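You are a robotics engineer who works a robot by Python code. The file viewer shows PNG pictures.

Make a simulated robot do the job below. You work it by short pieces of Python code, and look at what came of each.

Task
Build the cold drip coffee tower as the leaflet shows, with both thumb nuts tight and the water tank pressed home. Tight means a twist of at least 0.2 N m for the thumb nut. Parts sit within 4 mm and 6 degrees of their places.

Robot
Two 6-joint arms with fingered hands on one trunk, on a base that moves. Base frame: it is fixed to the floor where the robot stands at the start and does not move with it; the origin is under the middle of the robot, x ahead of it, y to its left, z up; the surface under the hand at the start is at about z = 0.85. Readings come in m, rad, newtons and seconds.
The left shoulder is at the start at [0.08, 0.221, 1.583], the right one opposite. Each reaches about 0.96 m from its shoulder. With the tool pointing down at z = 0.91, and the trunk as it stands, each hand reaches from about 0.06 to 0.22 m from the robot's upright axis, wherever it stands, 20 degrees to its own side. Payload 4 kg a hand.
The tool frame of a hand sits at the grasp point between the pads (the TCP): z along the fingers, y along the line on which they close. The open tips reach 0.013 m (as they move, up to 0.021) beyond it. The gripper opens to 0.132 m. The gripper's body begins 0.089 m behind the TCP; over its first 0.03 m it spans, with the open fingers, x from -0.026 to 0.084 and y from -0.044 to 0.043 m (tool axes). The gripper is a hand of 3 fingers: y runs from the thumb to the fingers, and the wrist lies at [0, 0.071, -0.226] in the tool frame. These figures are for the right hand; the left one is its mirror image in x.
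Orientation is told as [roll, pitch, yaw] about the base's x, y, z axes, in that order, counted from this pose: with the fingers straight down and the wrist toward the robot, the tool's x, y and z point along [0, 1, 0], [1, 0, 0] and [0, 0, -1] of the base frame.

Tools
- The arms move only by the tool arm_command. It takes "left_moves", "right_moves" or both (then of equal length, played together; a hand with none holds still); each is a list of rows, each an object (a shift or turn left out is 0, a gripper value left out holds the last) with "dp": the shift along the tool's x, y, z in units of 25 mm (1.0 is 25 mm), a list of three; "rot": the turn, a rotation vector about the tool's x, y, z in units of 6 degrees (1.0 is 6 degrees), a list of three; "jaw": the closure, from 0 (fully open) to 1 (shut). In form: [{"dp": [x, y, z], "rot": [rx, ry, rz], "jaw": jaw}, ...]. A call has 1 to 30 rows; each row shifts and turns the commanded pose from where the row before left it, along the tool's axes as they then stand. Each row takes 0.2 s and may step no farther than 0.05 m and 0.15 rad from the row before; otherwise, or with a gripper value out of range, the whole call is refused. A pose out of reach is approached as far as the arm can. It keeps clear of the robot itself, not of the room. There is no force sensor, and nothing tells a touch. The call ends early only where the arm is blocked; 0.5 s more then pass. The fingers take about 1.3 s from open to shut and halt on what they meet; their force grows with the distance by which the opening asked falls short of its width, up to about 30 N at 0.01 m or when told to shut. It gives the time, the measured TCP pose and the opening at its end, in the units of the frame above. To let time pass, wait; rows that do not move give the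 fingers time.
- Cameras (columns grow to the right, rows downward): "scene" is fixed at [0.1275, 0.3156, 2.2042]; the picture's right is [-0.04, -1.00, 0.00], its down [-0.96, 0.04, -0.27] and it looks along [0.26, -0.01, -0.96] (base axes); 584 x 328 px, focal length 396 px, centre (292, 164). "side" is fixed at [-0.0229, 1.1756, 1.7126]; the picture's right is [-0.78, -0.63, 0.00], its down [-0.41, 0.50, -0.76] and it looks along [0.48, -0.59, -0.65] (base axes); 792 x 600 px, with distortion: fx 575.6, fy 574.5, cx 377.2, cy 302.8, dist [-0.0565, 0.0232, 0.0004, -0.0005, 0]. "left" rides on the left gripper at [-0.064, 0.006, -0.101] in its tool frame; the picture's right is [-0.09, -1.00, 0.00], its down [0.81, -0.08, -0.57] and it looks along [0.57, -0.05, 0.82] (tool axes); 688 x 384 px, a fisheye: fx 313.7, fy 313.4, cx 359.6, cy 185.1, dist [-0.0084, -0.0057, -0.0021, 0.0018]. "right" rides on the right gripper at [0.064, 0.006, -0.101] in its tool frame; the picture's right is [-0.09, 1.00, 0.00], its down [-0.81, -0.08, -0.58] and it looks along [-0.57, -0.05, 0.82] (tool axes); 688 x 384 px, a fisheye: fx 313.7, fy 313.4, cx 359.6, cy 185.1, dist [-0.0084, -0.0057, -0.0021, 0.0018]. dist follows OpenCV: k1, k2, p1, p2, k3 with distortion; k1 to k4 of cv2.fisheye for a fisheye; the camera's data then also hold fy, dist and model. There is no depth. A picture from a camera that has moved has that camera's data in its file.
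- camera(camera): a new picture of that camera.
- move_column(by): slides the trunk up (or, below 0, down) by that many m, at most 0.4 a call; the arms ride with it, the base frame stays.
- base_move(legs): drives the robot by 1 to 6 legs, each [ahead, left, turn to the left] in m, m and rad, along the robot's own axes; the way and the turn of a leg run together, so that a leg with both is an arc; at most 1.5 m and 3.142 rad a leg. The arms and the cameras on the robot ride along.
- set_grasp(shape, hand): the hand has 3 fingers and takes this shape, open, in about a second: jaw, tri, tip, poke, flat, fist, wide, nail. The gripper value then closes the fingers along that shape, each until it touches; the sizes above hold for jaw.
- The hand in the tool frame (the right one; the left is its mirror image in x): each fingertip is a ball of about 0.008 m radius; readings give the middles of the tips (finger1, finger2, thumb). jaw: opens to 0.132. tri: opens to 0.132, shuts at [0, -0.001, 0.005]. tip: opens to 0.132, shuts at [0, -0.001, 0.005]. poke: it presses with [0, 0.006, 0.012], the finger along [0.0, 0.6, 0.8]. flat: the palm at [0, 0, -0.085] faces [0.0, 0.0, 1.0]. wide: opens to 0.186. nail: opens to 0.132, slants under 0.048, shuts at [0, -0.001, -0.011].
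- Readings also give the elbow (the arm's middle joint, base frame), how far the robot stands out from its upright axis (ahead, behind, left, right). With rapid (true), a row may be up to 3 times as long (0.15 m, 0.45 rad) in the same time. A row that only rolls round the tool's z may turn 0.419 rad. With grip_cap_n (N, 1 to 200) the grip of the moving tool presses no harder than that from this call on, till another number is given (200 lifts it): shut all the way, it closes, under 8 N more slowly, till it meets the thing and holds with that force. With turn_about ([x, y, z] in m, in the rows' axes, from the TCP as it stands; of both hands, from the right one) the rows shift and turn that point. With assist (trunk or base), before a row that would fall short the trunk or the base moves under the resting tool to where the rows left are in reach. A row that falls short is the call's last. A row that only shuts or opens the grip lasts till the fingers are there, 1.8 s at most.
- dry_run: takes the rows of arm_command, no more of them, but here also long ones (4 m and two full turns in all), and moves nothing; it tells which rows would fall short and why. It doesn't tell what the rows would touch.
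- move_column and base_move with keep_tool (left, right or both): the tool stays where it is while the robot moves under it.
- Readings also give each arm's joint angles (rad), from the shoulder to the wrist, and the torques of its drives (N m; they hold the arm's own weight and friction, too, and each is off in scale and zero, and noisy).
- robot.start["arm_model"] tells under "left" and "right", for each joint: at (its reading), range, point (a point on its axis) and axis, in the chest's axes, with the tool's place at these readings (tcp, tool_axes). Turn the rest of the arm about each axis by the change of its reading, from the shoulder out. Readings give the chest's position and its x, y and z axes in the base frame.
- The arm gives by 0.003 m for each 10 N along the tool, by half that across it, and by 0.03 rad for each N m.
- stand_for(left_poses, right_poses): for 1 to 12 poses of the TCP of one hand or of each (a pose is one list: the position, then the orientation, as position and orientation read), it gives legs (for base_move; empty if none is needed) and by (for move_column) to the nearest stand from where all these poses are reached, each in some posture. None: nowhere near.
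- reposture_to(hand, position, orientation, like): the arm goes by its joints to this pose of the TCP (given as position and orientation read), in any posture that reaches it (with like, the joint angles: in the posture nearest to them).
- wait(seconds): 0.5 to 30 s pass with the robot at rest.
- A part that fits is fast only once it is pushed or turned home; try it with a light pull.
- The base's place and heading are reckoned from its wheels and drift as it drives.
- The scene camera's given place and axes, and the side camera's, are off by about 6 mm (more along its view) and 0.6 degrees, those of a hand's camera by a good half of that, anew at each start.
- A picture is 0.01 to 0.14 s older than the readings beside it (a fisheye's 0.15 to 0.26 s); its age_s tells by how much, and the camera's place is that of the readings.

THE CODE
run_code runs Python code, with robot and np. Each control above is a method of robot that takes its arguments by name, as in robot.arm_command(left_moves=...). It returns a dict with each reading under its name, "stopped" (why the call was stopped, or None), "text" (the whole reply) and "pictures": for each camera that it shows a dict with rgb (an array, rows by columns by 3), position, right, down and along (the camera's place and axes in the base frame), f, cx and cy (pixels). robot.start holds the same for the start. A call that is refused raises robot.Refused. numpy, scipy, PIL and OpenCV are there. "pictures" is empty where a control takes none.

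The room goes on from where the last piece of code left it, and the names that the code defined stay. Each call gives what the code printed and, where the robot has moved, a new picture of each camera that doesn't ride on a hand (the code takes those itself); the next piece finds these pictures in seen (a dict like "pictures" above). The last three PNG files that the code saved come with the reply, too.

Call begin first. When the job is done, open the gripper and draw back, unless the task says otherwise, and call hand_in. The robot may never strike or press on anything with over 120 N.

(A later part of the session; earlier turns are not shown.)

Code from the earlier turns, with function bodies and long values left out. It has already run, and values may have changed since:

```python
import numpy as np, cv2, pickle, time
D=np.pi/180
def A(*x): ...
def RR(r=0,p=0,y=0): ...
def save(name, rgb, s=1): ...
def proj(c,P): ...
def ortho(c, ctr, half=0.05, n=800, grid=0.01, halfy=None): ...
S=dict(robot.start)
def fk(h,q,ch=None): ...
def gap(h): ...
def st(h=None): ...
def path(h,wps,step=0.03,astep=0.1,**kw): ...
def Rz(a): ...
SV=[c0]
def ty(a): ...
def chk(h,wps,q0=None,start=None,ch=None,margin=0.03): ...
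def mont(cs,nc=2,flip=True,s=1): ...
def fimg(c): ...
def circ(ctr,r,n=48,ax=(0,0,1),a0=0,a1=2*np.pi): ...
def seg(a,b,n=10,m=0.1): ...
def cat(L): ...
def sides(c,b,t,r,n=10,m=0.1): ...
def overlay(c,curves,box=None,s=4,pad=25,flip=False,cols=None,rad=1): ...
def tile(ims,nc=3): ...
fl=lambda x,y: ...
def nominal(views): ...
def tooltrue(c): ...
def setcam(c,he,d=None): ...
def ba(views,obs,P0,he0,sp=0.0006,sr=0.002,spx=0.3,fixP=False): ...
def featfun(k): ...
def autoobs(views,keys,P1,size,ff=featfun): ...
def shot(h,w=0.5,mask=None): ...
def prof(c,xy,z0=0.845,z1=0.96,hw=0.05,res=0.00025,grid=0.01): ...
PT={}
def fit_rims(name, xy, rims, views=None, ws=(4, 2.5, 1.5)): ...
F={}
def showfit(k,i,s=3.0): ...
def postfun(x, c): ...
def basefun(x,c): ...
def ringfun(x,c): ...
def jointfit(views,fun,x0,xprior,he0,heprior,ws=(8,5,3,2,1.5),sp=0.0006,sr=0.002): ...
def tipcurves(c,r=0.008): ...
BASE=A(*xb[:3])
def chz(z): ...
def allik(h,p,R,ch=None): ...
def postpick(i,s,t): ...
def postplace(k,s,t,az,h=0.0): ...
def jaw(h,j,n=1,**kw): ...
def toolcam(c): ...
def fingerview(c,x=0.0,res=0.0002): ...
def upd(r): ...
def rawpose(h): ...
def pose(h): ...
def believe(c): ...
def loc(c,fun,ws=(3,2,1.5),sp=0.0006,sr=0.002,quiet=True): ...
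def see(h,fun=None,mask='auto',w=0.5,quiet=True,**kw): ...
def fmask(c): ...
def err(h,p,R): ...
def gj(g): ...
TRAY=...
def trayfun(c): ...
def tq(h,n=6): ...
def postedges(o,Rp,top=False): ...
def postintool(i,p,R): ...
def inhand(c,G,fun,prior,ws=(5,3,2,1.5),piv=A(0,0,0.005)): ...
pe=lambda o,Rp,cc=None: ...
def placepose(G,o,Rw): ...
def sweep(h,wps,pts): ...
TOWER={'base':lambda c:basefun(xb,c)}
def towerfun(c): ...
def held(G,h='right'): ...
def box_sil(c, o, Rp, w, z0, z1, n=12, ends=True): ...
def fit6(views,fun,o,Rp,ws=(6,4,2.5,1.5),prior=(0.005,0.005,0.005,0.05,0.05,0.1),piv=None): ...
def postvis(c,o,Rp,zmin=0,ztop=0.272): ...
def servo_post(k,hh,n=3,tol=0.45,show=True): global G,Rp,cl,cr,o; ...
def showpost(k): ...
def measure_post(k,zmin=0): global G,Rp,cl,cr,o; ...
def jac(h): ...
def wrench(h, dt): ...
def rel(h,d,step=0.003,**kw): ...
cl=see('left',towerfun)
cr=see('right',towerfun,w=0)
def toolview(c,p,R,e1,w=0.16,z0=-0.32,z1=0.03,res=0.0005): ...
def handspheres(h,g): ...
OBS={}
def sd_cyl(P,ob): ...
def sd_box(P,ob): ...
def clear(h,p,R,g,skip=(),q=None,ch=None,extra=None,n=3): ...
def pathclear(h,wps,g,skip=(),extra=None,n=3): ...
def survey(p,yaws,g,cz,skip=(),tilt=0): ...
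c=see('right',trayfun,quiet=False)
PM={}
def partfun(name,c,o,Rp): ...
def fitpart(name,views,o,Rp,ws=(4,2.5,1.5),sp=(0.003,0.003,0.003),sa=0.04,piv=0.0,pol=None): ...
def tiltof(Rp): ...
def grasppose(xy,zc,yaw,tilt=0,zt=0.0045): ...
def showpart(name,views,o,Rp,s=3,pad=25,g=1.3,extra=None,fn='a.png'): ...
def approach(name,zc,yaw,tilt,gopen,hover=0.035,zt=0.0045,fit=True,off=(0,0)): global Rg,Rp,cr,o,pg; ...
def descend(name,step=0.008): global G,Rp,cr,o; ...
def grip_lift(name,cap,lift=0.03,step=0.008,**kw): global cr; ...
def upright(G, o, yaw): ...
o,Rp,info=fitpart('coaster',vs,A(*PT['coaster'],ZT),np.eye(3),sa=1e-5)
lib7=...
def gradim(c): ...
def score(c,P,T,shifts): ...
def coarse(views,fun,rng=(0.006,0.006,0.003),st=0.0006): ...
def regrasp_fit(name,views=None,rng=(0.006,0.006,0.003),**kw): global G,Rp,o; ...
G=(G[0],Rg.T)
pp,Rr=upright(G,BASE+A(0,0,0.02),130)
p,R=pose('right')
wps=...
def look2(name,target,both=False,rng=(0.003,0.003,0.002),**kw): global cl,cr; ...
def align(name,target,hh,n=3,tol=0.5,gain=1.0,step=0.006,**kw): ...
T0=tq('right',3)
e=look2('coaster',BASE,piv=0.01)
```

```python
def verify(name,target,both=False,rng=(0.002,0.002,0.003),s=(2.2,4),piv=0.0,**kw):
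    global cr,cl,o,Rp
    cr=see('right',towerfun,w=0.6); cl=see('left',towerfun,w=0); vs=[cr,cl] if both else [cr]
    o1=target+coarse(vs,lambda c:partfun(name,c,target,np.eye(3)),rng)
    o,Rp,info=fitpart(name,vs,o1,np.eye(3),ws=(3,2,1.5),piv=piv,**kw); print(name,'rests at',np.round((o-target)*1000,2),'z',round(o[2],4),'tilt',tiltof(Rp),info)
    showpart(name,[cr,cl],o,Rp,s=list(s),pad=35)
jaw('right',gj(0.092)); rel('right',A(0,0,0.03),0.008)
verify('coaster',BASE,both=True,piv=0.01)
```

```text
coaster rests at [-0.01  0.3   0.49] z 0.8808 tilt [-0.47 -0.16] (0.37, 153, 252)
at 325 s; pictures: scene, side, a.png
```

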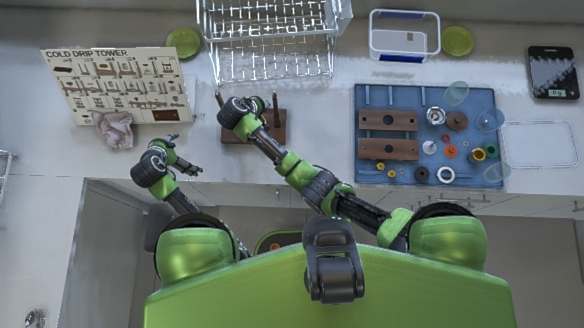

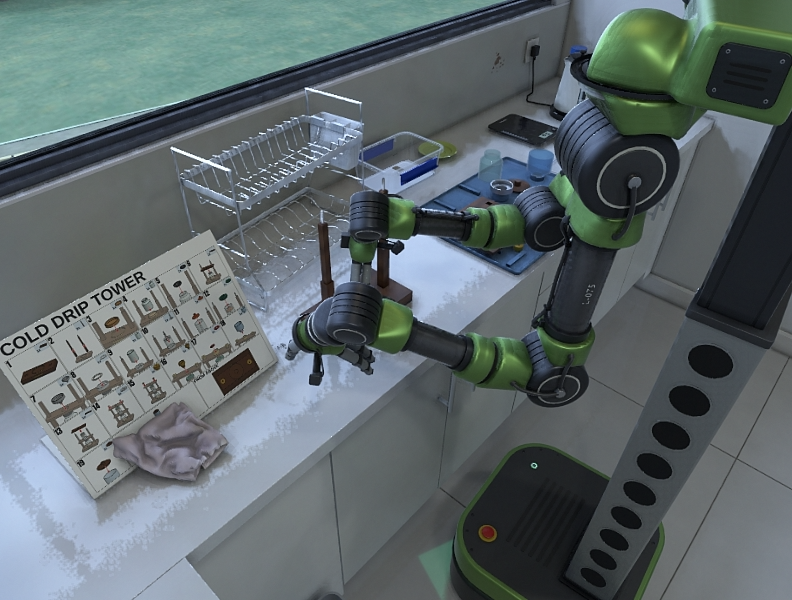

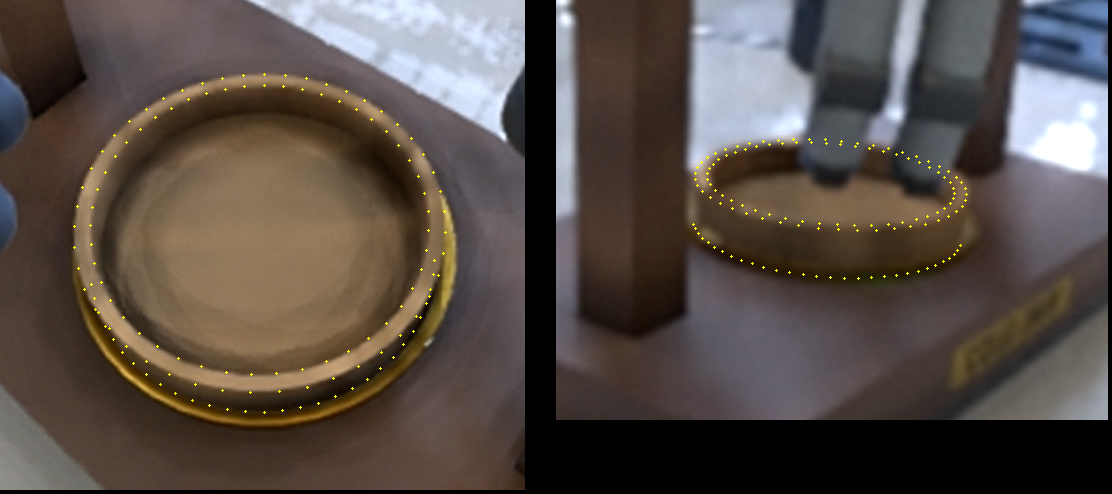

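```python
AX=BASE[:2].copy()
OBS['coasterT']=(*AX,0.04,0.88,0.896)
TOWER['coaster']=lambda c:cat([circ(A(*AX,0.8955),0.0402,40),circ(A(*AX,0.8955),0.0365,40)])
def run(h,wps,g,skip=(),extra=None,minclear=4,step=0.035,astep=0.1,**kw):
    ok,q=chk(h,wps,margin=0.0); pc_=pathclear(h,wps,g,skip,extra=extra,n=3); print('plan',ok,np.round(q,2),pc_)
    if not ok or pc_[0][0]<minclear: raise Exception('plan refused')
    r=path(h,wps,step,astep,**kw)
    if 'out of reach' in r['text'] or r['stopped']: raise Exception(r['text'])
    return r
p,R=pose('right')
pg,Rg=grasppose(PT['carafe'],0.904,118,-7)
wps=[(p+A(-0.02,0.005,0.01),R,gj(0.085)),(p+A(-0.07,0.008,0.02),R),(p+A(-0.14,-0.05,0.04),R),(A(0.52,0.2,1.0),R),(A(0.62,-0.15,1.0),Rg),(pg+A(-0.02,-0.01,0.09),Rg)]
run('right',wps,0.088)
c=see('right',trayfun); SV.append(c)
F['carafe']=fit_rims('carafe',PT['carafe'],[('far',0.023,0.942),('side',0.036,0.86,0.905),('near',0.036,0.855)],views=SV[4:12]+SV[16:20]+SV[-2:],ws=(3,2,1.5))
save('a.png',overlay(c,[F['carafe'][1](F['carafe'][0],c)],s=4,pad=30,flip=True))
```

```text
plan False [-0.94  0.3   0.    1.79 -0.8  -2.01 -1.67] [(15.6, 'postlowR', 'finger'), (20.1, 'postR', 'finger'), (23.1, 'coasterT', 'finger')]
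Traceback (most recent call last):
  File "code58", line 14, in <module>
    run('right',wps,0.088)
    ~~~^^^^^^^^^^^^^^^^^^^
  File "code58", line 7, in run
    if not ok or pc_[0][0]<minclear: raise Exception('plan refused')
                                     ^^^^^^^^^^^^^^^^^^^^^^^^^^^^^^^
Exception: plan refused
at 325 s; pictures: none, as the robot has not moved
```

```python
def radial(p,h='right'):
    s=fk(h,S[h+'_joint angles'])[2][1]; return np.arctan2(p[1]-s[1],p[0]-s[0])/D
def Rtrans(R,p,relyaw=140):
    y=np.arctan2(R[1,1],R[0,1])/D
    return Rz(((radial(p)+relyaw-y+180)%360)-180)@R
def via(R,pts,relyaw=140): return [(A(*p),Rtrans(R,p,relyaw)) for p in pts]
p,R=pose('right')
wps=[(p+A(-0.02,0.005,0.01),R,gj(0.085)),(p+A(-0.07,0.008,0.015),R),(p+A(-0.12,-0.02,0.02),Rz(15)@R)]+via(R,[(0.52,0.28,0.99),(0.58,0.0,1.0)])+[(A(0.64,-0.2,1.0),Rg),(pg+A(-0.02,-0.01,0.09),Rg)]
run('right',wps,0.088)
c=see('right',trayfun); SV.append(c)
F['carafe']=fit_rims('carafe',PT['carafe'],[('far',0.023,0.942),('side',0.036,0.86,0.905),('near',0.036,0.855)],views=SV[4:12]+SV[16:20]+SV[-2:],ws=(3,2,1.5))
save('a.png',overlay(c,[F['carafe'][1](F['carafe'][0],c)],s=4,pad=30,flip=True))
```

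```text
plan True [ 0.57  0.61  0.    1.38 -0.25 -1.33 -2.6 ] [(15.6, 'postlowR', 'finger'), (20.6, 'postR', 'finger'), (23.1, 'coasterT', 'finger')]
carafe [ 0.7156 -0.2958] [('far', np.float64(24.6), np.float64(940.0)), ('side', np.float64(36.1), np.float64(860.0)), ('near', np.float64(35.8), np.float64(855.4))] (0.27, 333, 612) 9
at 332 s; pictures: scene, side, a.png
```

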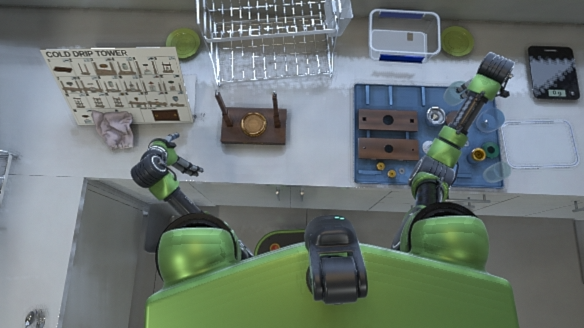

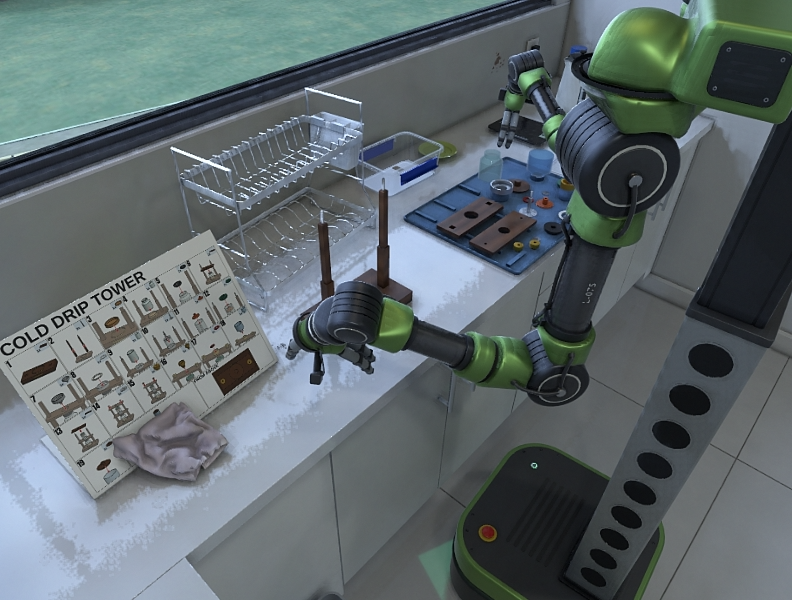

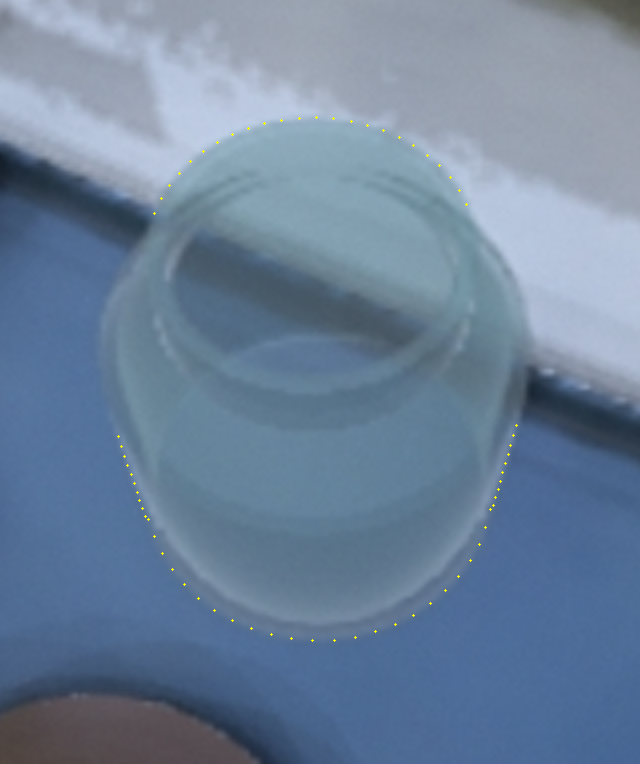

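```python
PM['carafe']=[('far',0.0246,0.0855),('side',0.036,0.005,0.052),('near',0.0358,0.001)]
approach('carafe',0.900,118,-7,0.088,hover=0.06,fit=False)
descend('carafe',step=0.01)
grip_lift('carafe',16,lift=0.025,piv=0.045,sp=(0.003,0.003,0.001),sa=0.02)
```

```text
loc right [0.1 0.  0.3 0.9 0.  0.4] (0.19, 188, 1468)
clear [(25.5, 'funnel', 'finger'), (40.0, 'lid', 'finger'), (53.4, 'tank', 'cam')] gap 0.0897
loc right [ 0.4 -1.1 -0.2  1.2  0.3 -0.2] (0.26, 132, 1468)
err (array([-0.0577,  0.1624, -0.3949]), array([-0.0908, -0.0737,  0.179 ]))
gap 0.0634 [[0.0116, 0.04, 0.005], [-0.0119, 0.0404, 0.0055], [0.0003, -0.0408, 0.004]]
gap 0.0634
carafe in-hand change [-0.42 -0.12 -0.35] tilt [-0.93  0.3 ] (0.41, 51, 88)
at 340 s; pictures: scene, side, a.png
```

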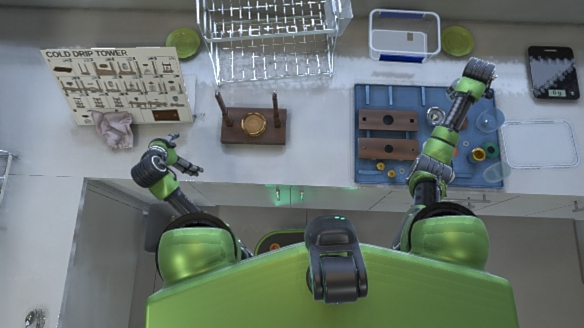

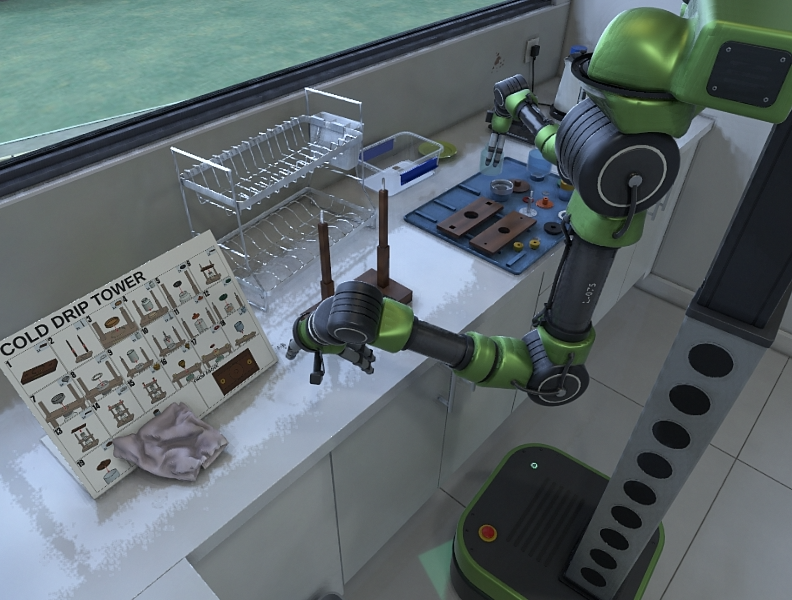

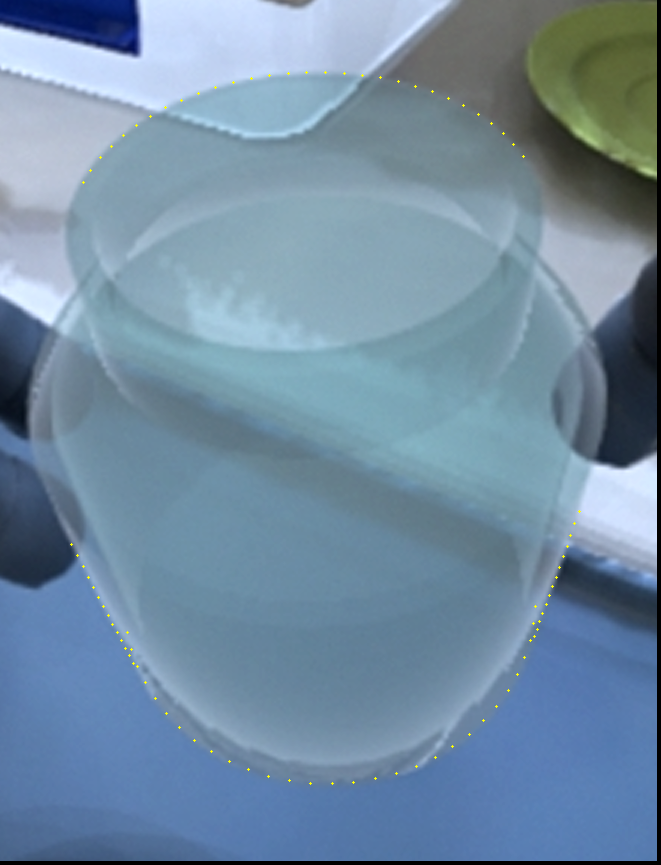

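```python
def carry(tgt,yaw,hh,g,zt=1.0,extra=None,skip=(),up=0.015,minclear=4):
    pp,Rr=upright(G,tgt+A(0,0,hh),yaw); p,R=pose('right')
    z2=max(pp[2]+up,0.97)
    wps=[(A(p[0],p[1],zt),R)]+via(Rr,[(0.5*(p[0]+0.58),0.5*(p[1]+0.05),zt),(0.58,0.08,max(zt,z2)),(0.54,0.28,z2)],relyaw=135)+[(pp+A(-0.11,-0.02,up),Rz(12)@Rr),(pp+A(-0.06,0.008,up),Rr),(pp+A(-0.02,0.005,up),Rr),(pp+A(0,0,up*0.6),Rr),(pp,Rr)]
    ok,q=chk('right',wps,margin=0.0); pc_=pathclear('right',wps,g,skip,extra=extra); print('plan',ok,np.round(q,2),pc_)
    if not ok or pc_[0][0]<minclear: raise Exception('plan refused')
    for w,s in ((wps[:5],0.03),(wps[5:],0.015)):
        r=path('right',w,s,0.1)
        if 'out of reach' in r['text'] or r['stopped']: raise Exception(r['text'])
TG=A(*AX,0.8845)
carry(TG,128,0.025,0.066)
e=look2('carafe',TG,both=True,piv=0.045,sp=(0.003,0.003,0.001),sa=0.02)
showpart('carafe',[cr,cl],o,Rp,s=[2.2,4],extra=lambda c:[TOWER['coaster'](c)],pad=40)
```

```text
plan True [-0.8   0.66  0.    1.18 -0.71 -1.79 -1.58] [(22.2, 'postR', 'cam'), (24.7, 'studL', 'wrist'), (25.0, 'postlowL', 'finger')]
carafe in-hand change [ 0.27 -0.26  0.17] tilt [-0.16  0.54] (0.35, 114, 176)
  offset [-0.34 -1.78 24.63] loc (0.21, 147, 396) (0.22, 228, 396) gap 0.0638
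at 351 s; pictures: scene, side, a.png
```

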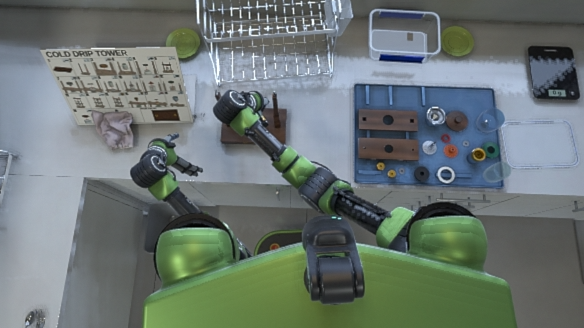

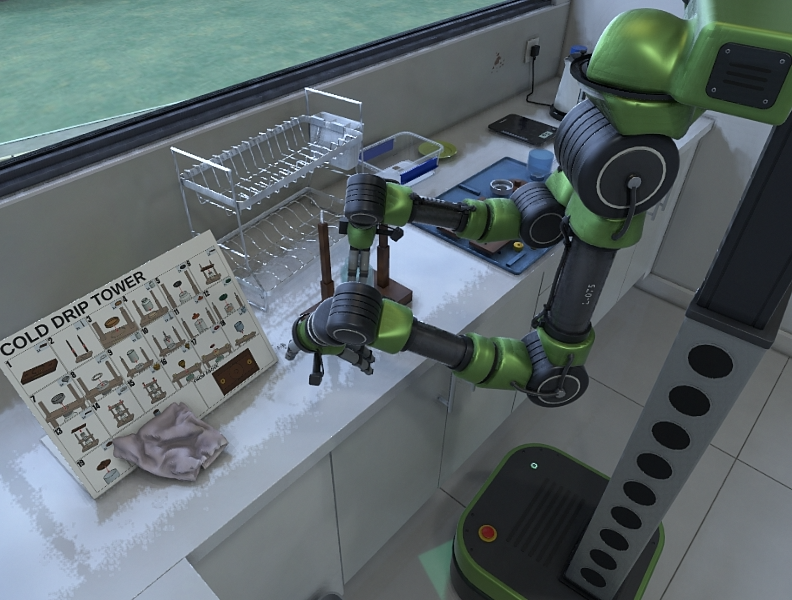

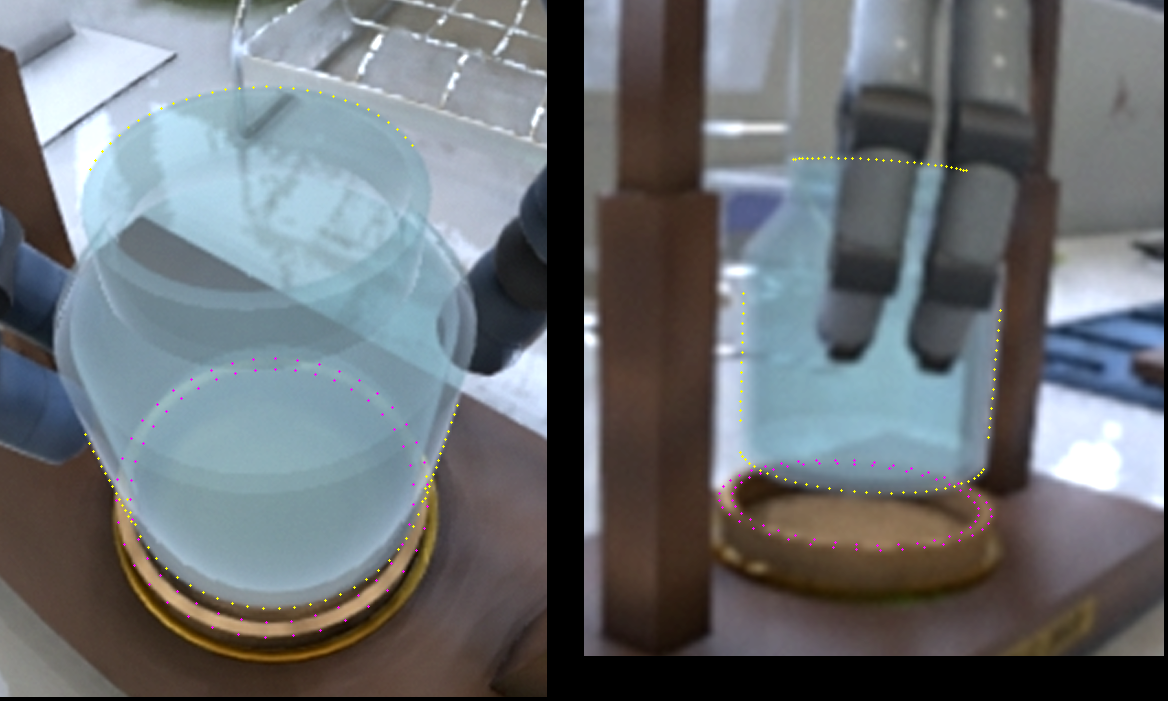

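```python
def lower(name,target,hs,fmax=4,e=None,corr=0.0,**kw):
    T0=tq('right',3)
    for hh in hs:
        e=(held(G)[0]-target)*1000
        rel('right',A(-e[0]/1000*corr,-e[1]/1000*corr,-e[2]/1000+hh),0.002); corr=0
        e=look2(name,target,**kw); w=wrench('right',tq('right',2)-T0); print('  force',np.round(w[:3],1))
        if w[2]<-fmax: break
    return e
KW=dict(both=True,piv=0.045,sp=(0.003,0.003,0.001),sa=0.02)
e=align('carafe',TG,0.015,**KW)
e=lower('carafe',TG,[0.006,-0.001],corr=0.5,**KW)
showpart('carafe',[cr,cl],o,Rp,s=[2.2,4],extra=lambda c:[TOWER['coaster'](c)],pad=40)
```

```text
carafe in-hand change [-0.05  0.12  0.1 ] tilt [0.05 0.47] (0.3, 112, 176)
  offset [-0.23 -0.41 15.03] loc (0.2, 142, 396) (0.25, 231, 396) gap 0.0638
carafe in-hand change [-0.06 -0.77 -1.39] tilt [-1.04 -0.98] (0.35, 102, 176)
  offset [ 0.32 -0.2   7.54] loc (0.27, 100, 396) (0.22, 221, 396) gap 0.0631
  force [ 1.1  2.3 -0.5]
carafe in-hand change [-0.7   0.46  0.71] tilt [-1.07 -0.71] (0.41, 100, 176)
  offset [1.22 0.86 0.67] loc (0.27, 137, 396) (0.22, 215, 396) gap 0.0631
  force [-0.2  1.1 -3.5]
at 359 s; pictures: scene, side, a.png
```

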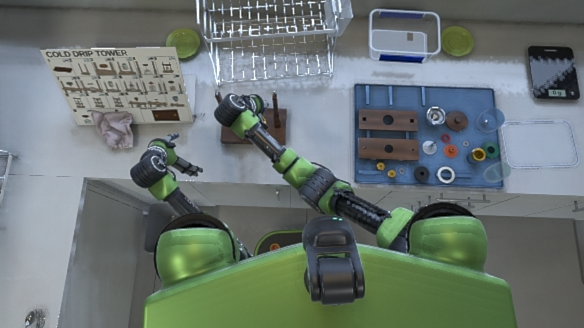

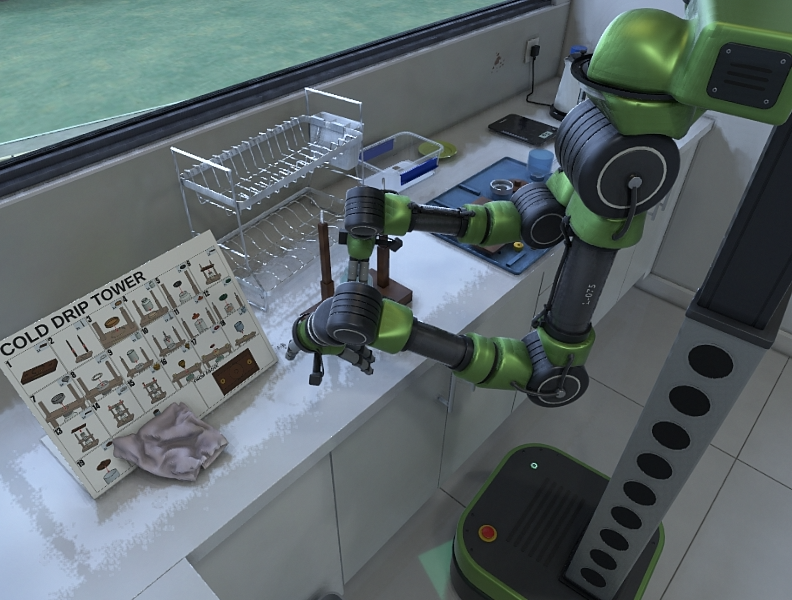

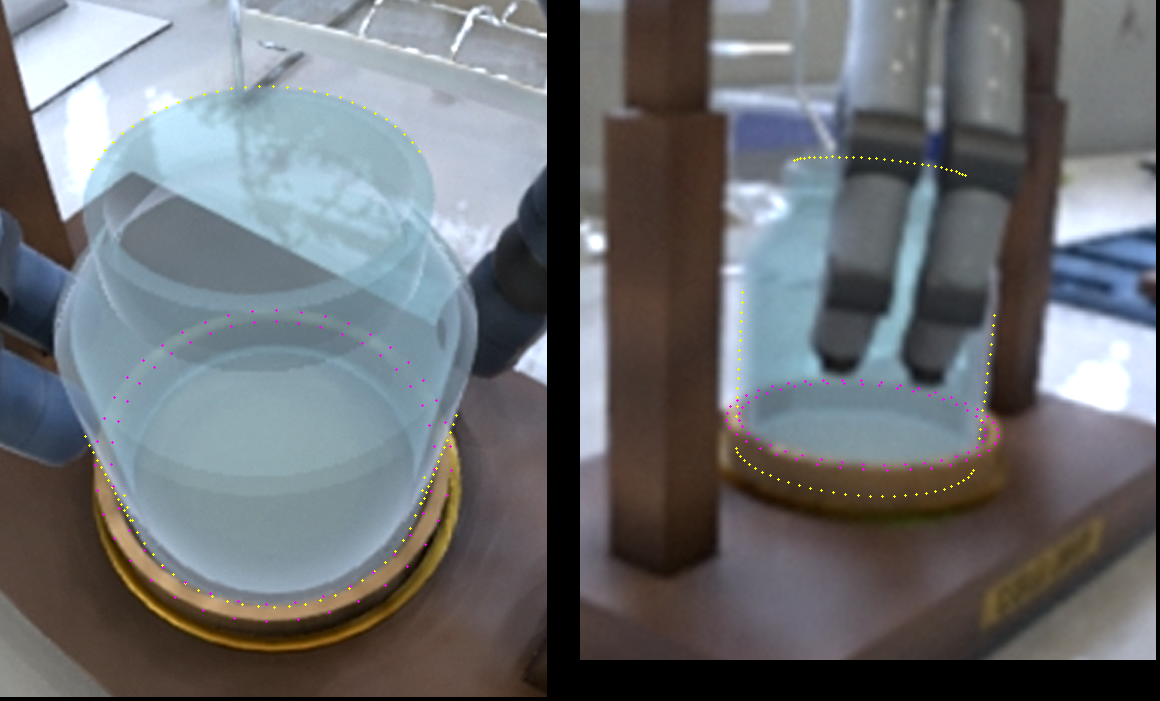

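```python
jaw('right',gj(0.086)); rel('right',A(0,0,0.06),0.01); st('right')
verify('carafe',TG,both=True,piv=0.045,sa=0.03)
OBS['carafeT']=(*AX,0.036,0.88,0.945); OBS['neckT']=(*AX,0.025,0.94,0.971)
OBS['w1']=(*PT['w1'],0.011,0.85,0.858); OBS['w2']=(*PT['w2'],0.011,0.85,0.858); OBS['red']=(*PT['red'],0.016,0.85,0.859)
survey(A(*PT['black'],0.868),[85,95,105,115],0.062,1.52,['black'])
survey(A(*AX,0.985),[120,130,140],0.062,1.52,['neckT'])
save('b.png',ortho(SV[8],A(0.44,-0.14,0.86),0.06,halfy=0.12,n=1200,grid=0.02))
```

```text
right p [0.6307 0.4416 0.9928] rpy [ -6.   -0.5 128.1] gap 0.0858 q [-0.806, 0.667, 0.0, 1.274, -0.735, -1.864, -1.635] t 362.1 stopped None
carafe rests at [0.58 0.16 1.2 ] z 0.8857 tilt [-0.2   0.05] (0.34, 116, 176)
1.52 85 [ 0.41 -0.19  0.    1.72 -0.68 -1.33 -1.8 ] [(6.5, 'white', 'finger'), (8.1, 'w1', 'finger'), (24.6, 'ts', 'finger')]
1.52 95 [ 0.43 -0.22  0.    1.74 -0.64 -1.21 -1.95] [(7.6, 'w1', 'finger'), (7.6, 'white', 'finger'), (32.2, 'nut2', 'finger')]
1.52 105 [ 0.45 -0.25  0.    1.77 -0.58 -1.1  -2.13] [(9.6, 'w1', 'finger'), (10.8, 'white', 'finger'), (31.8, 'nut2', 'finger')]
1.52 115 [ 0.49 -0.27  0.    1.79 -0.48 -0.99 -2.33] [(13.9, 'w1', 'finger'), (15.8, 'white', 'finger'), (34.4, 'nut2', 'finger')]
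1.52 120 [-0.79  0.79  0.    0.67 -0.67 -1.66 -1.29] [(12.1, 'studL', 'wrist'), (18.5, 'postL', 'finger'), (18.9, 'postlowL', 'finger')]
1.52 130 [-0.79  0.73  0.    0.79 -0.69 -1.59 -1.46] [(20.6, 'studL', 'wrist'), (22.3, 'postR', 'cam'), (26.2, 'postlowL', 'finger')]
1.52 140 [-0.79  0.67  0.    0.89 -0.69 -1.52 -1.62] [(10.2, 'postR', 'cam'), (27.1, 'carafeT', 'finger'), (29.7, 'studL', 'wrist')]
at 363 s; pictures: scene, side, a.png, b.png
```

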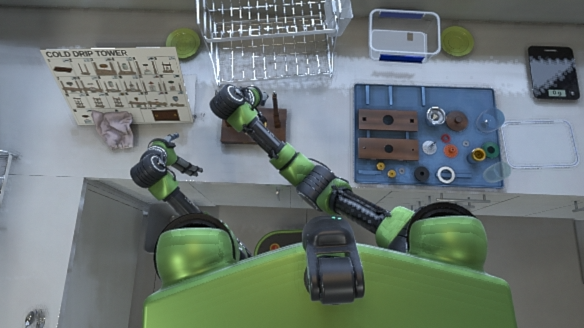

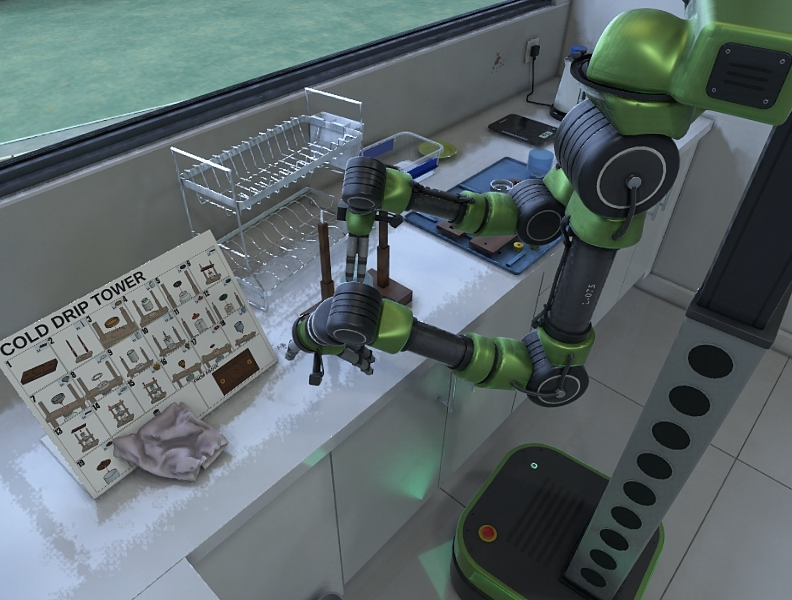

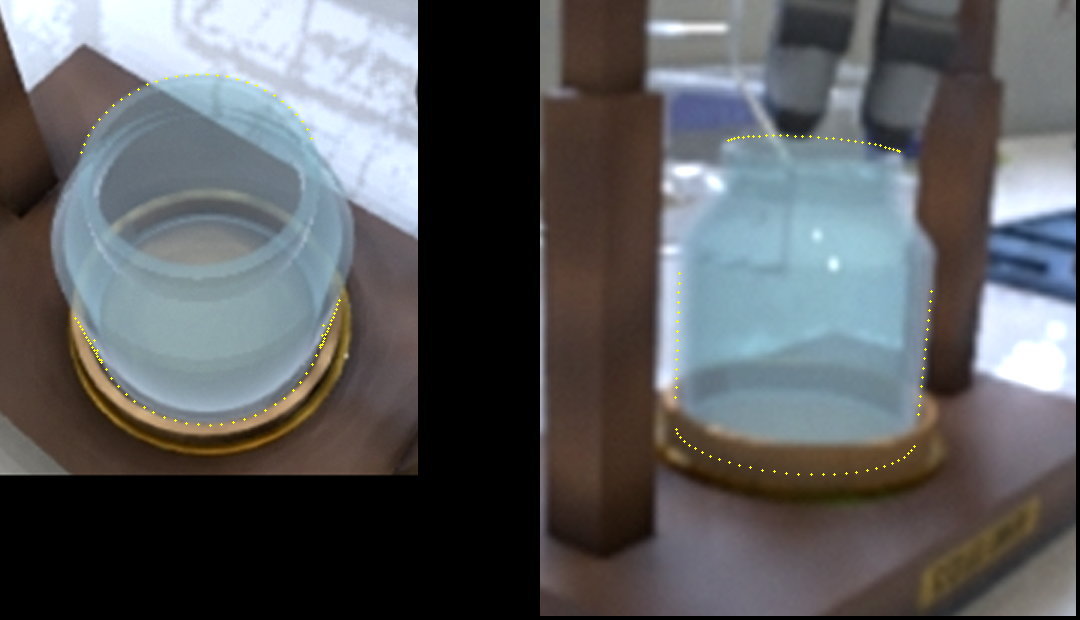

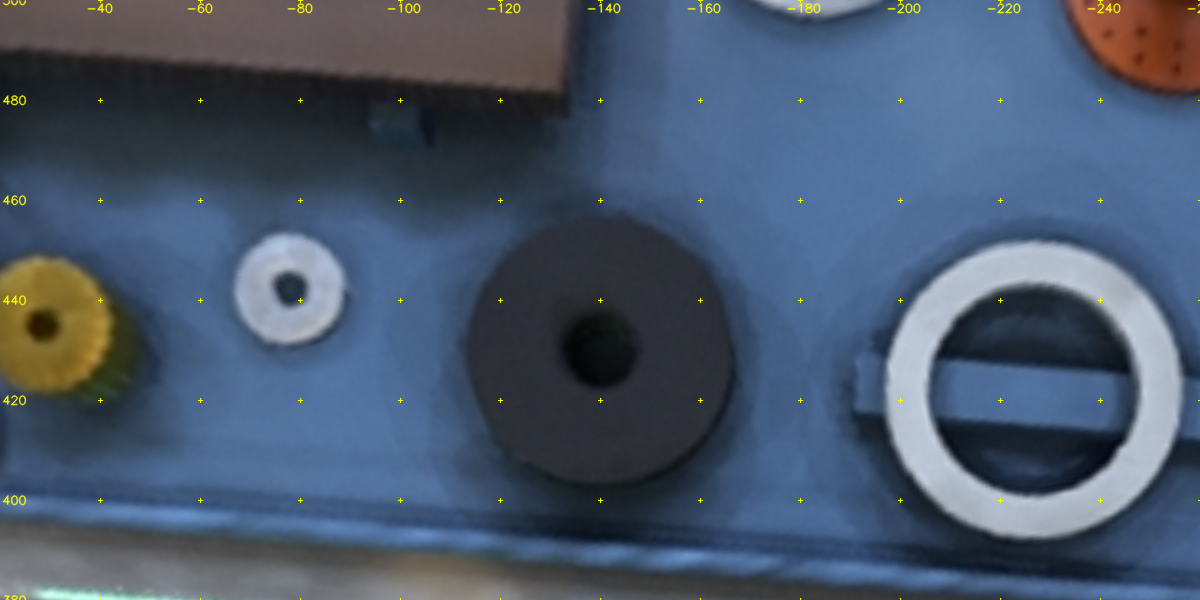

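```python
def column(z,**kw):
    r=upd(robot.move_column(by=float(z-S['chest position'][2]),**kw)); 
    if r['stopped']: print('STOPPED',r['stopped'])
    print('chest',S['chest position'])
def leave(R2,p2,g,zt=1.02,jw=None,minclear=4,skip=()):
    p,R=pose('right')
    wps=[(p+A(-0.02,0.005,0.003),R,jw),(p+A(-0.07,0.008,0.005),R),(p+A(-0.12,-0.02,0.005),Rz(12)@R)]+via(R,[(0.54,0.27,max(zt,p[2]-0.04)),(0.56,0.05,zt)],135)+[(A(p2[0],p2[1],max(p2[2],zt-0.03)),R2),(p2,R2)]
    run('right',wps,g,minclear=minclear,skip=skip)
column(1.50)
pg,Rg=grasppose(PT['black'],0.8635,100,0)
leave(Rg,pg+A(0,0,0.06),0.07,jw=gj(0.064))
PM['black']=[('far',0.0257,0.013),('near',0.0257,0.0052),('full',0.0069,0.0124)]
TRAY.pop('black')
approach('black',0.8635,100,0,0.063)
descend('black')
```

```text
chest [0.0785, 0.2718, 1.4984]
plan True [ 0.44 -0.24  0.    2.   -0.57 -1.35 -2.17] [(25.4, 'postR', 'finger'), (31.1, 'studR', 'finger'), (33.0, 'postL', 'finger')]
loc right [ 0.3  0.3  0.5 -0.8  0.4  0.2] (0.28, 525, 1380)
black shift [-0.0637  0.085 ] (0.21, 61, 84)
clear [(7.9, 'w1', 'finger'), (8.6, 'white', 'finger'), (31.2, 'nut2', 'finger')] gap 0.0629
loc right [ 0.7 -0.2 -0.3  0.4  1.   1.6] (0.25, 391, 1380)
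err (array([-0.1089, -0.5171, -0.5205]), array([-0.1197,  0.0394,  0.0323]))
at 374 s; pictures: scene, side, a.png
```

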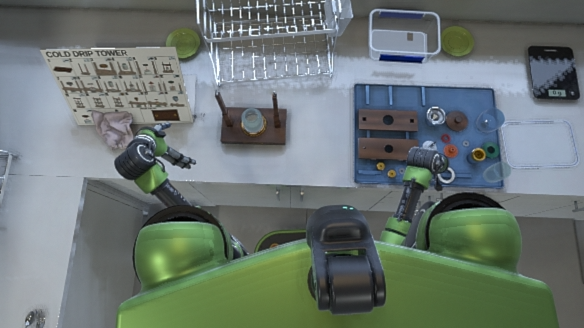

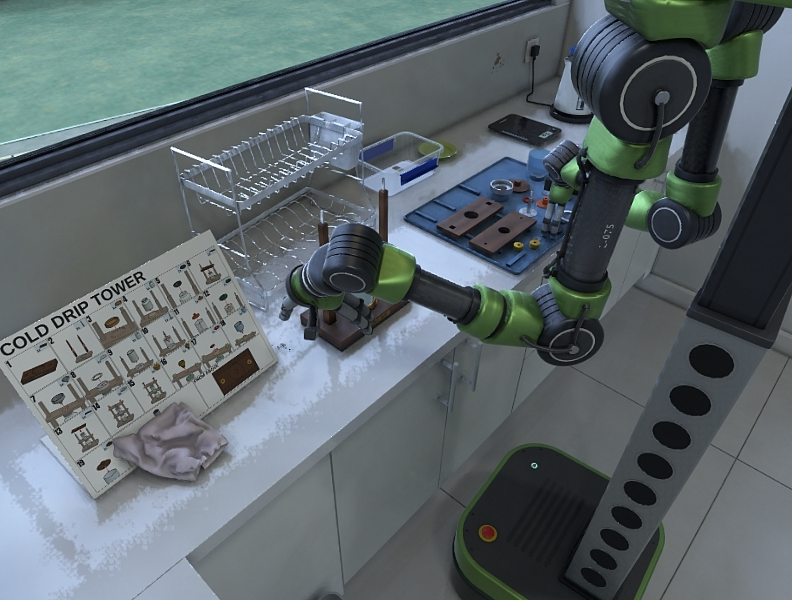

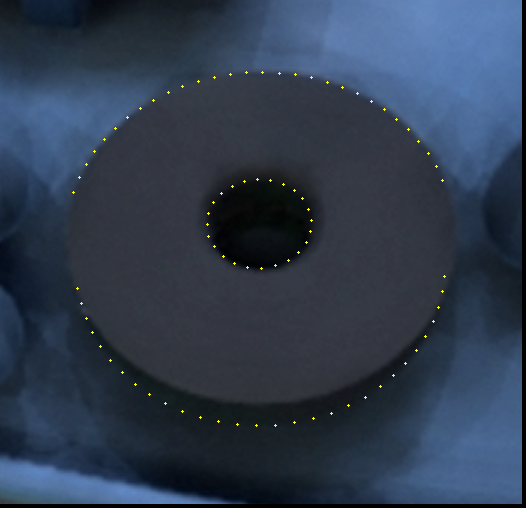

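```python
PM['black']=[('full',0.0257,0.0127),('full',0.0069,0.0124)]
grip_lift('black',10,lift=0.025,piv=0.009)
TG=A(*AX,0.9705-0.0055)
assert gap('right')>0.04
carry(TG,128,0.02,0.05)
e=look2('black',TG,piv=0.009)
showpart('black',[cr,cl],o,Rp,s=[2.5,5],extra=lambda c:[circ(A(*AX,0.9705),0.0246)],pad=45)
save('b.png',prof(cl,AX,0.94,1.02,hw=0.05,res=0.00015,grid=0.005))
```

```text
gap 0.0443 [[0.0122, 0.0298, 0.0049], [-0.012, 0.0314, 0.0049], [0.0, -0.0303, 0.004]]
gap 0.0443
black in-hand change [ 0.21  1.88 -1.19] tilt [-0.05  0.33] (0.24, 41, 72)
plan True [-0.79  0.73  0.    0.89 -0.69 -1.69 -1.5 ] [(15.4, 'neckT', 'finger'), (21.9, 'postR', 'cam'), (25.9, 'postL', 'finger')]
black in-hand change [-0.45 -0.96  0.48] tilt [-1.17 -0.69] (0.2, 43, 72)
  offset [ 3.3  -0.56 19.26] loc (0.23, 128, 396) (0.28, 265, 396) gap 0.0448
at 387 s; pictures: scene, side, a.png, b.png
```

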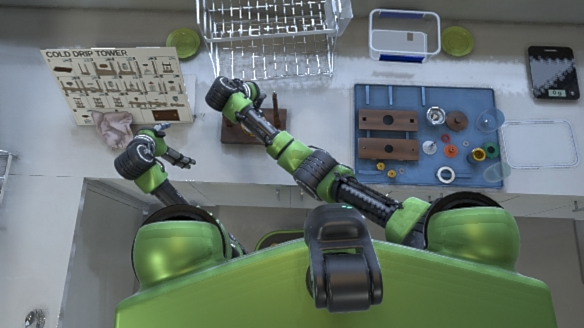

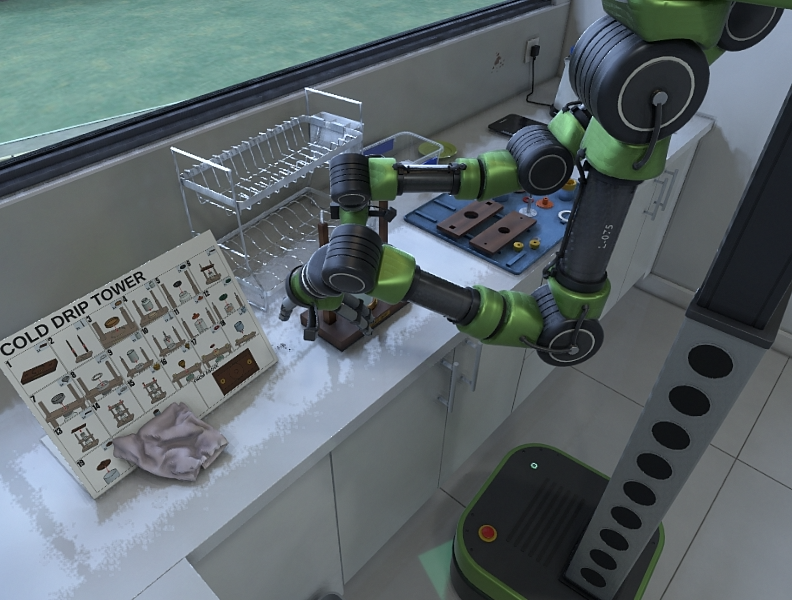

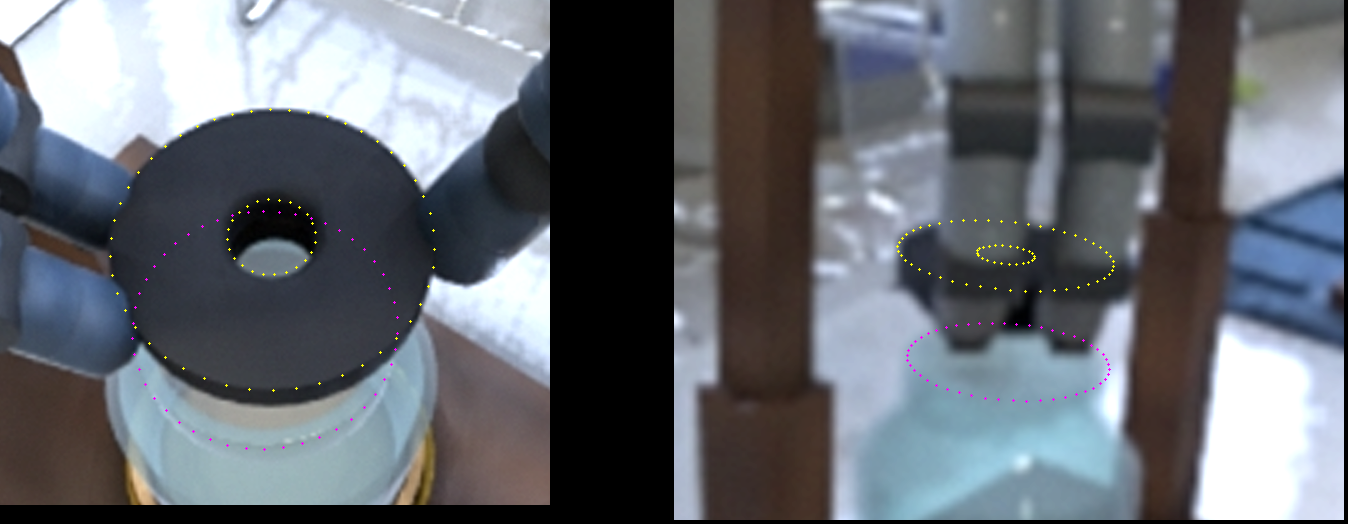

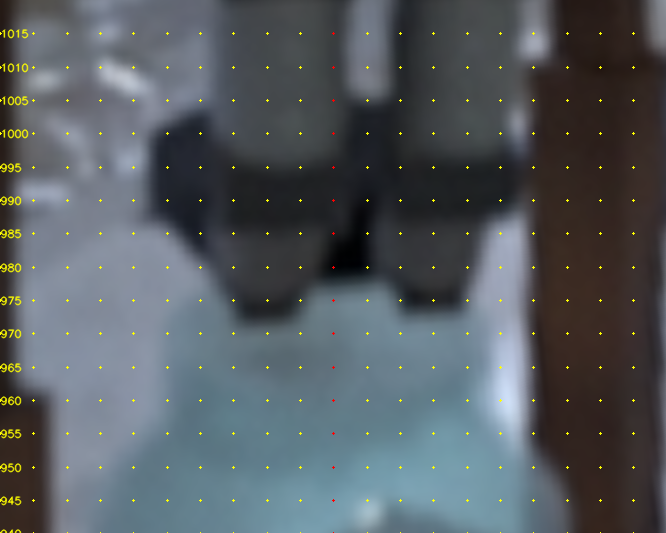

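```python
KW=dict(piv=0.009)
TG[:2]=AX+A(0.0003,0.0001)
e=align('black',TG,0.009,**KW)
e=lower('black',TG,[0.003,-0.001],corr=0.5,fmax=3,**KW)
jaw('right',gj(0.064)); rel('right',A(0,0,0.03),0.008)
verify('black',TG,both=True,s=(2.5,5),piv=0.009)
save('b.png',prof(cl,AX,0.94,1.0,hw=0.05,res=0.00015,grid=0.005))
```

```text
black in-hand change [ 0.53  0.08 -0.53] tilt [-1.8 -1.5] (0.17, 41, 72)
  offset [-0.39 -0.28  9.8 ] loc (0.29, 133, 396) (0.28, 264, 396) gap 0.0448
black in-hand change [ 1.28  0.07 -0.56] tilt [-2.93 -1.71] (0.22, 29, 72)
  offset [-1.11 -0.34  3.99] loc (0.3, 130, 396) (0.27, 252, 396) gap 0.0439
  force [-1.1 -0.5  0.4]
black in-hand change [-0.5  -0.59 -0.45] tilt [-0.54 -0.88] (0.16, 39, 72)
  offset [-0.73 -0.54  1.83] loc (0.24, 125, 396) (0.25, 250, 396) gap 0.0433
  force [-0.3 -0.4 -4.7]
black rests at [-0.2   0.44  0.45] z 0.9655 tilt [-0.16 -0.73] (0.25, 102, 144)
at 398 s; pictures: scene, side, a.png, b.png
```

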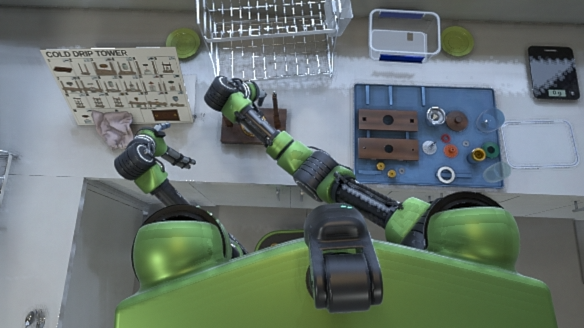

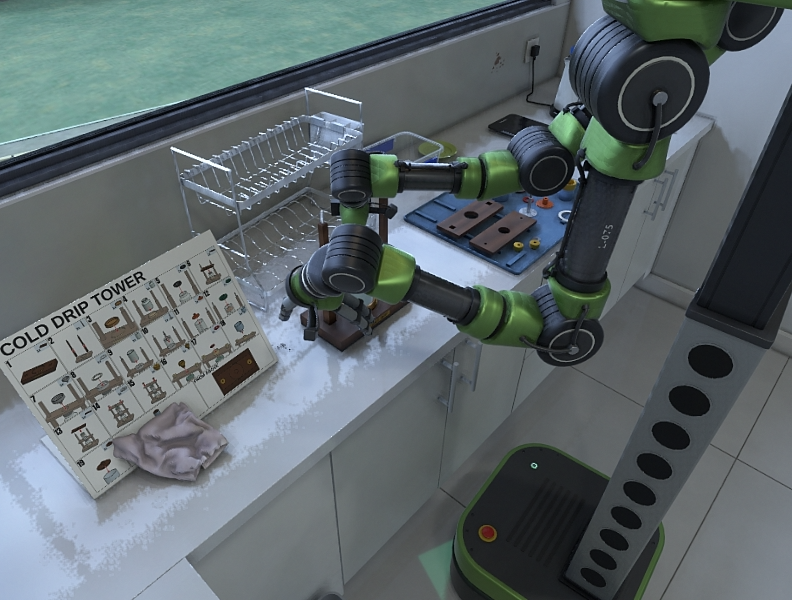

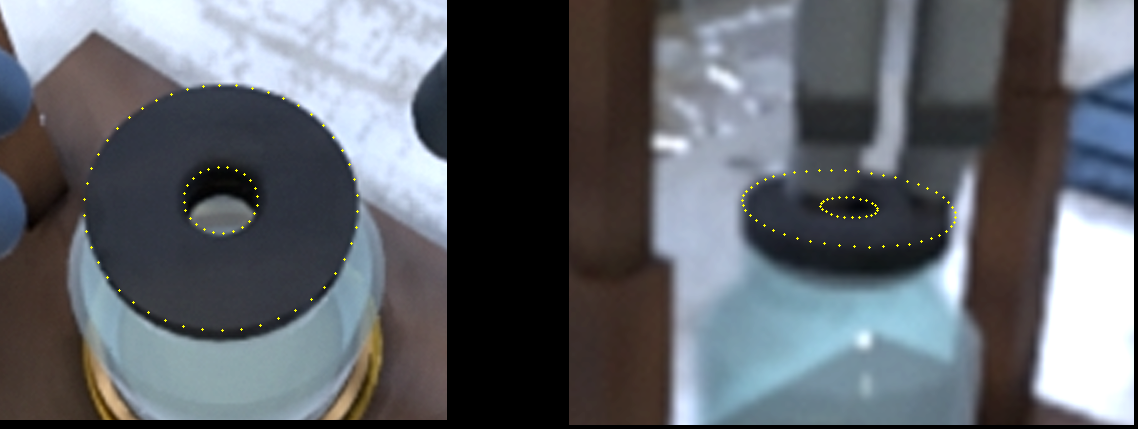

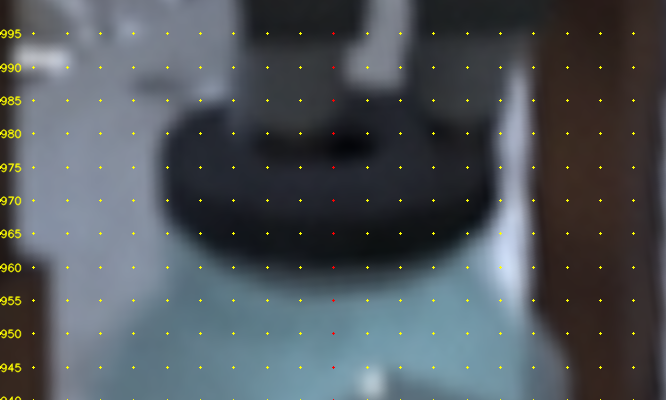

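```python
OBS['neckT']=(*AX,0.026,0.94,0.979)
TOWER['black']=lambda c:circ(A(*AX,0.978),0.0257,40)
column(1.58)
run('right',[(pose('right')[0]+A(0,0,0.12),None)],0.064)
TV=[]
for p,R in [(A(0.60,0.42,1.21),RR(0,0,135)),(A(0.63,0.40,1.21),RR(0,0,175.8)),(A(0.62,0.30,1.21),RR(0,0,170)),(A(0.585,0.33,1.20),RR(0,0,140))]:
    run('right',[(p,R,0.0)],0.132); TV.append(see('right',towerfun,quiet=False,w=0.7))
run('left',[(A(0.55,0.62,1.16),RR(0,0,-160)@ty(25))],0.132)
cl=see('left',towerfun,quiet=False); TV.append(cl)
save('a.png',mont(TV))
```

```text
chest [0.0786, 0.2732, 1.5808]
plan True [-0.79  0.77  0.    1.19 -0.74 -1.95 -1.72] [(25.9, 'postL', 'finger'), (31.4, 'studL', 'finger'), (38.3, 'postR', 'finger')]
plan True [-0.81  0.65  0.    1.42 -0.77 -1.96 -1.89] [(48.4, 'studR', 'finger'), (66.1, 'studL', 'finger'), (69.9, 'postR', 'finger')]
loc right [ 0.5 -1.1  0.7  0.8  1.6 -0.4] (0.27, 285, 436)
plan True [-0.71  0.55  0.    1.58 -0.47 -1.6  -2.5 ] [(54.2, 'studR', 'finger'), (73.8, 'postR', 'finger'), (93.8, 'rack', 'finger')]
loc right [ 0.7 -0.4  0.1 -1.1  1.1 -0.3] (0.18, 206, 358)
plan True [-0.58  0.41  0.    1.83 -0.46 -1.68 -2.57] [(75.6, 'studR', 'finger'), (88.5, 'postR', 'finger'), (94.2, 'rack', 'finger')]
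loc right [ 0.3 -0.5  0.4  1.3  1.   0.2] (0.29, 282, 436)
plan True [-0.7   0.45  0.    1.74 -0.74 -1.93 -2.1 ] [(73.5, 'studR', 'finger'), (83.9, 'postR', 'finger'), (102.9, 'rack', 'finger')]
loc right [ 1.  -1.   0.6  0.9  0.9 -0.9] (0.25, 313, 436)
plan True [ 0.57  0.03  0.    2.12 -2.67  1.49  0.07] [(105.4, 'postL', 'finger'), (109.0, 'studL', 'finger'), (188.6, 'postlowL', 'finger')]
loc left [ 0.1 -0.   1.1 -0.6 -0.8  1.2] (0.32, 284, 436)
at 411 s; pictures: scene, side, a.png
```

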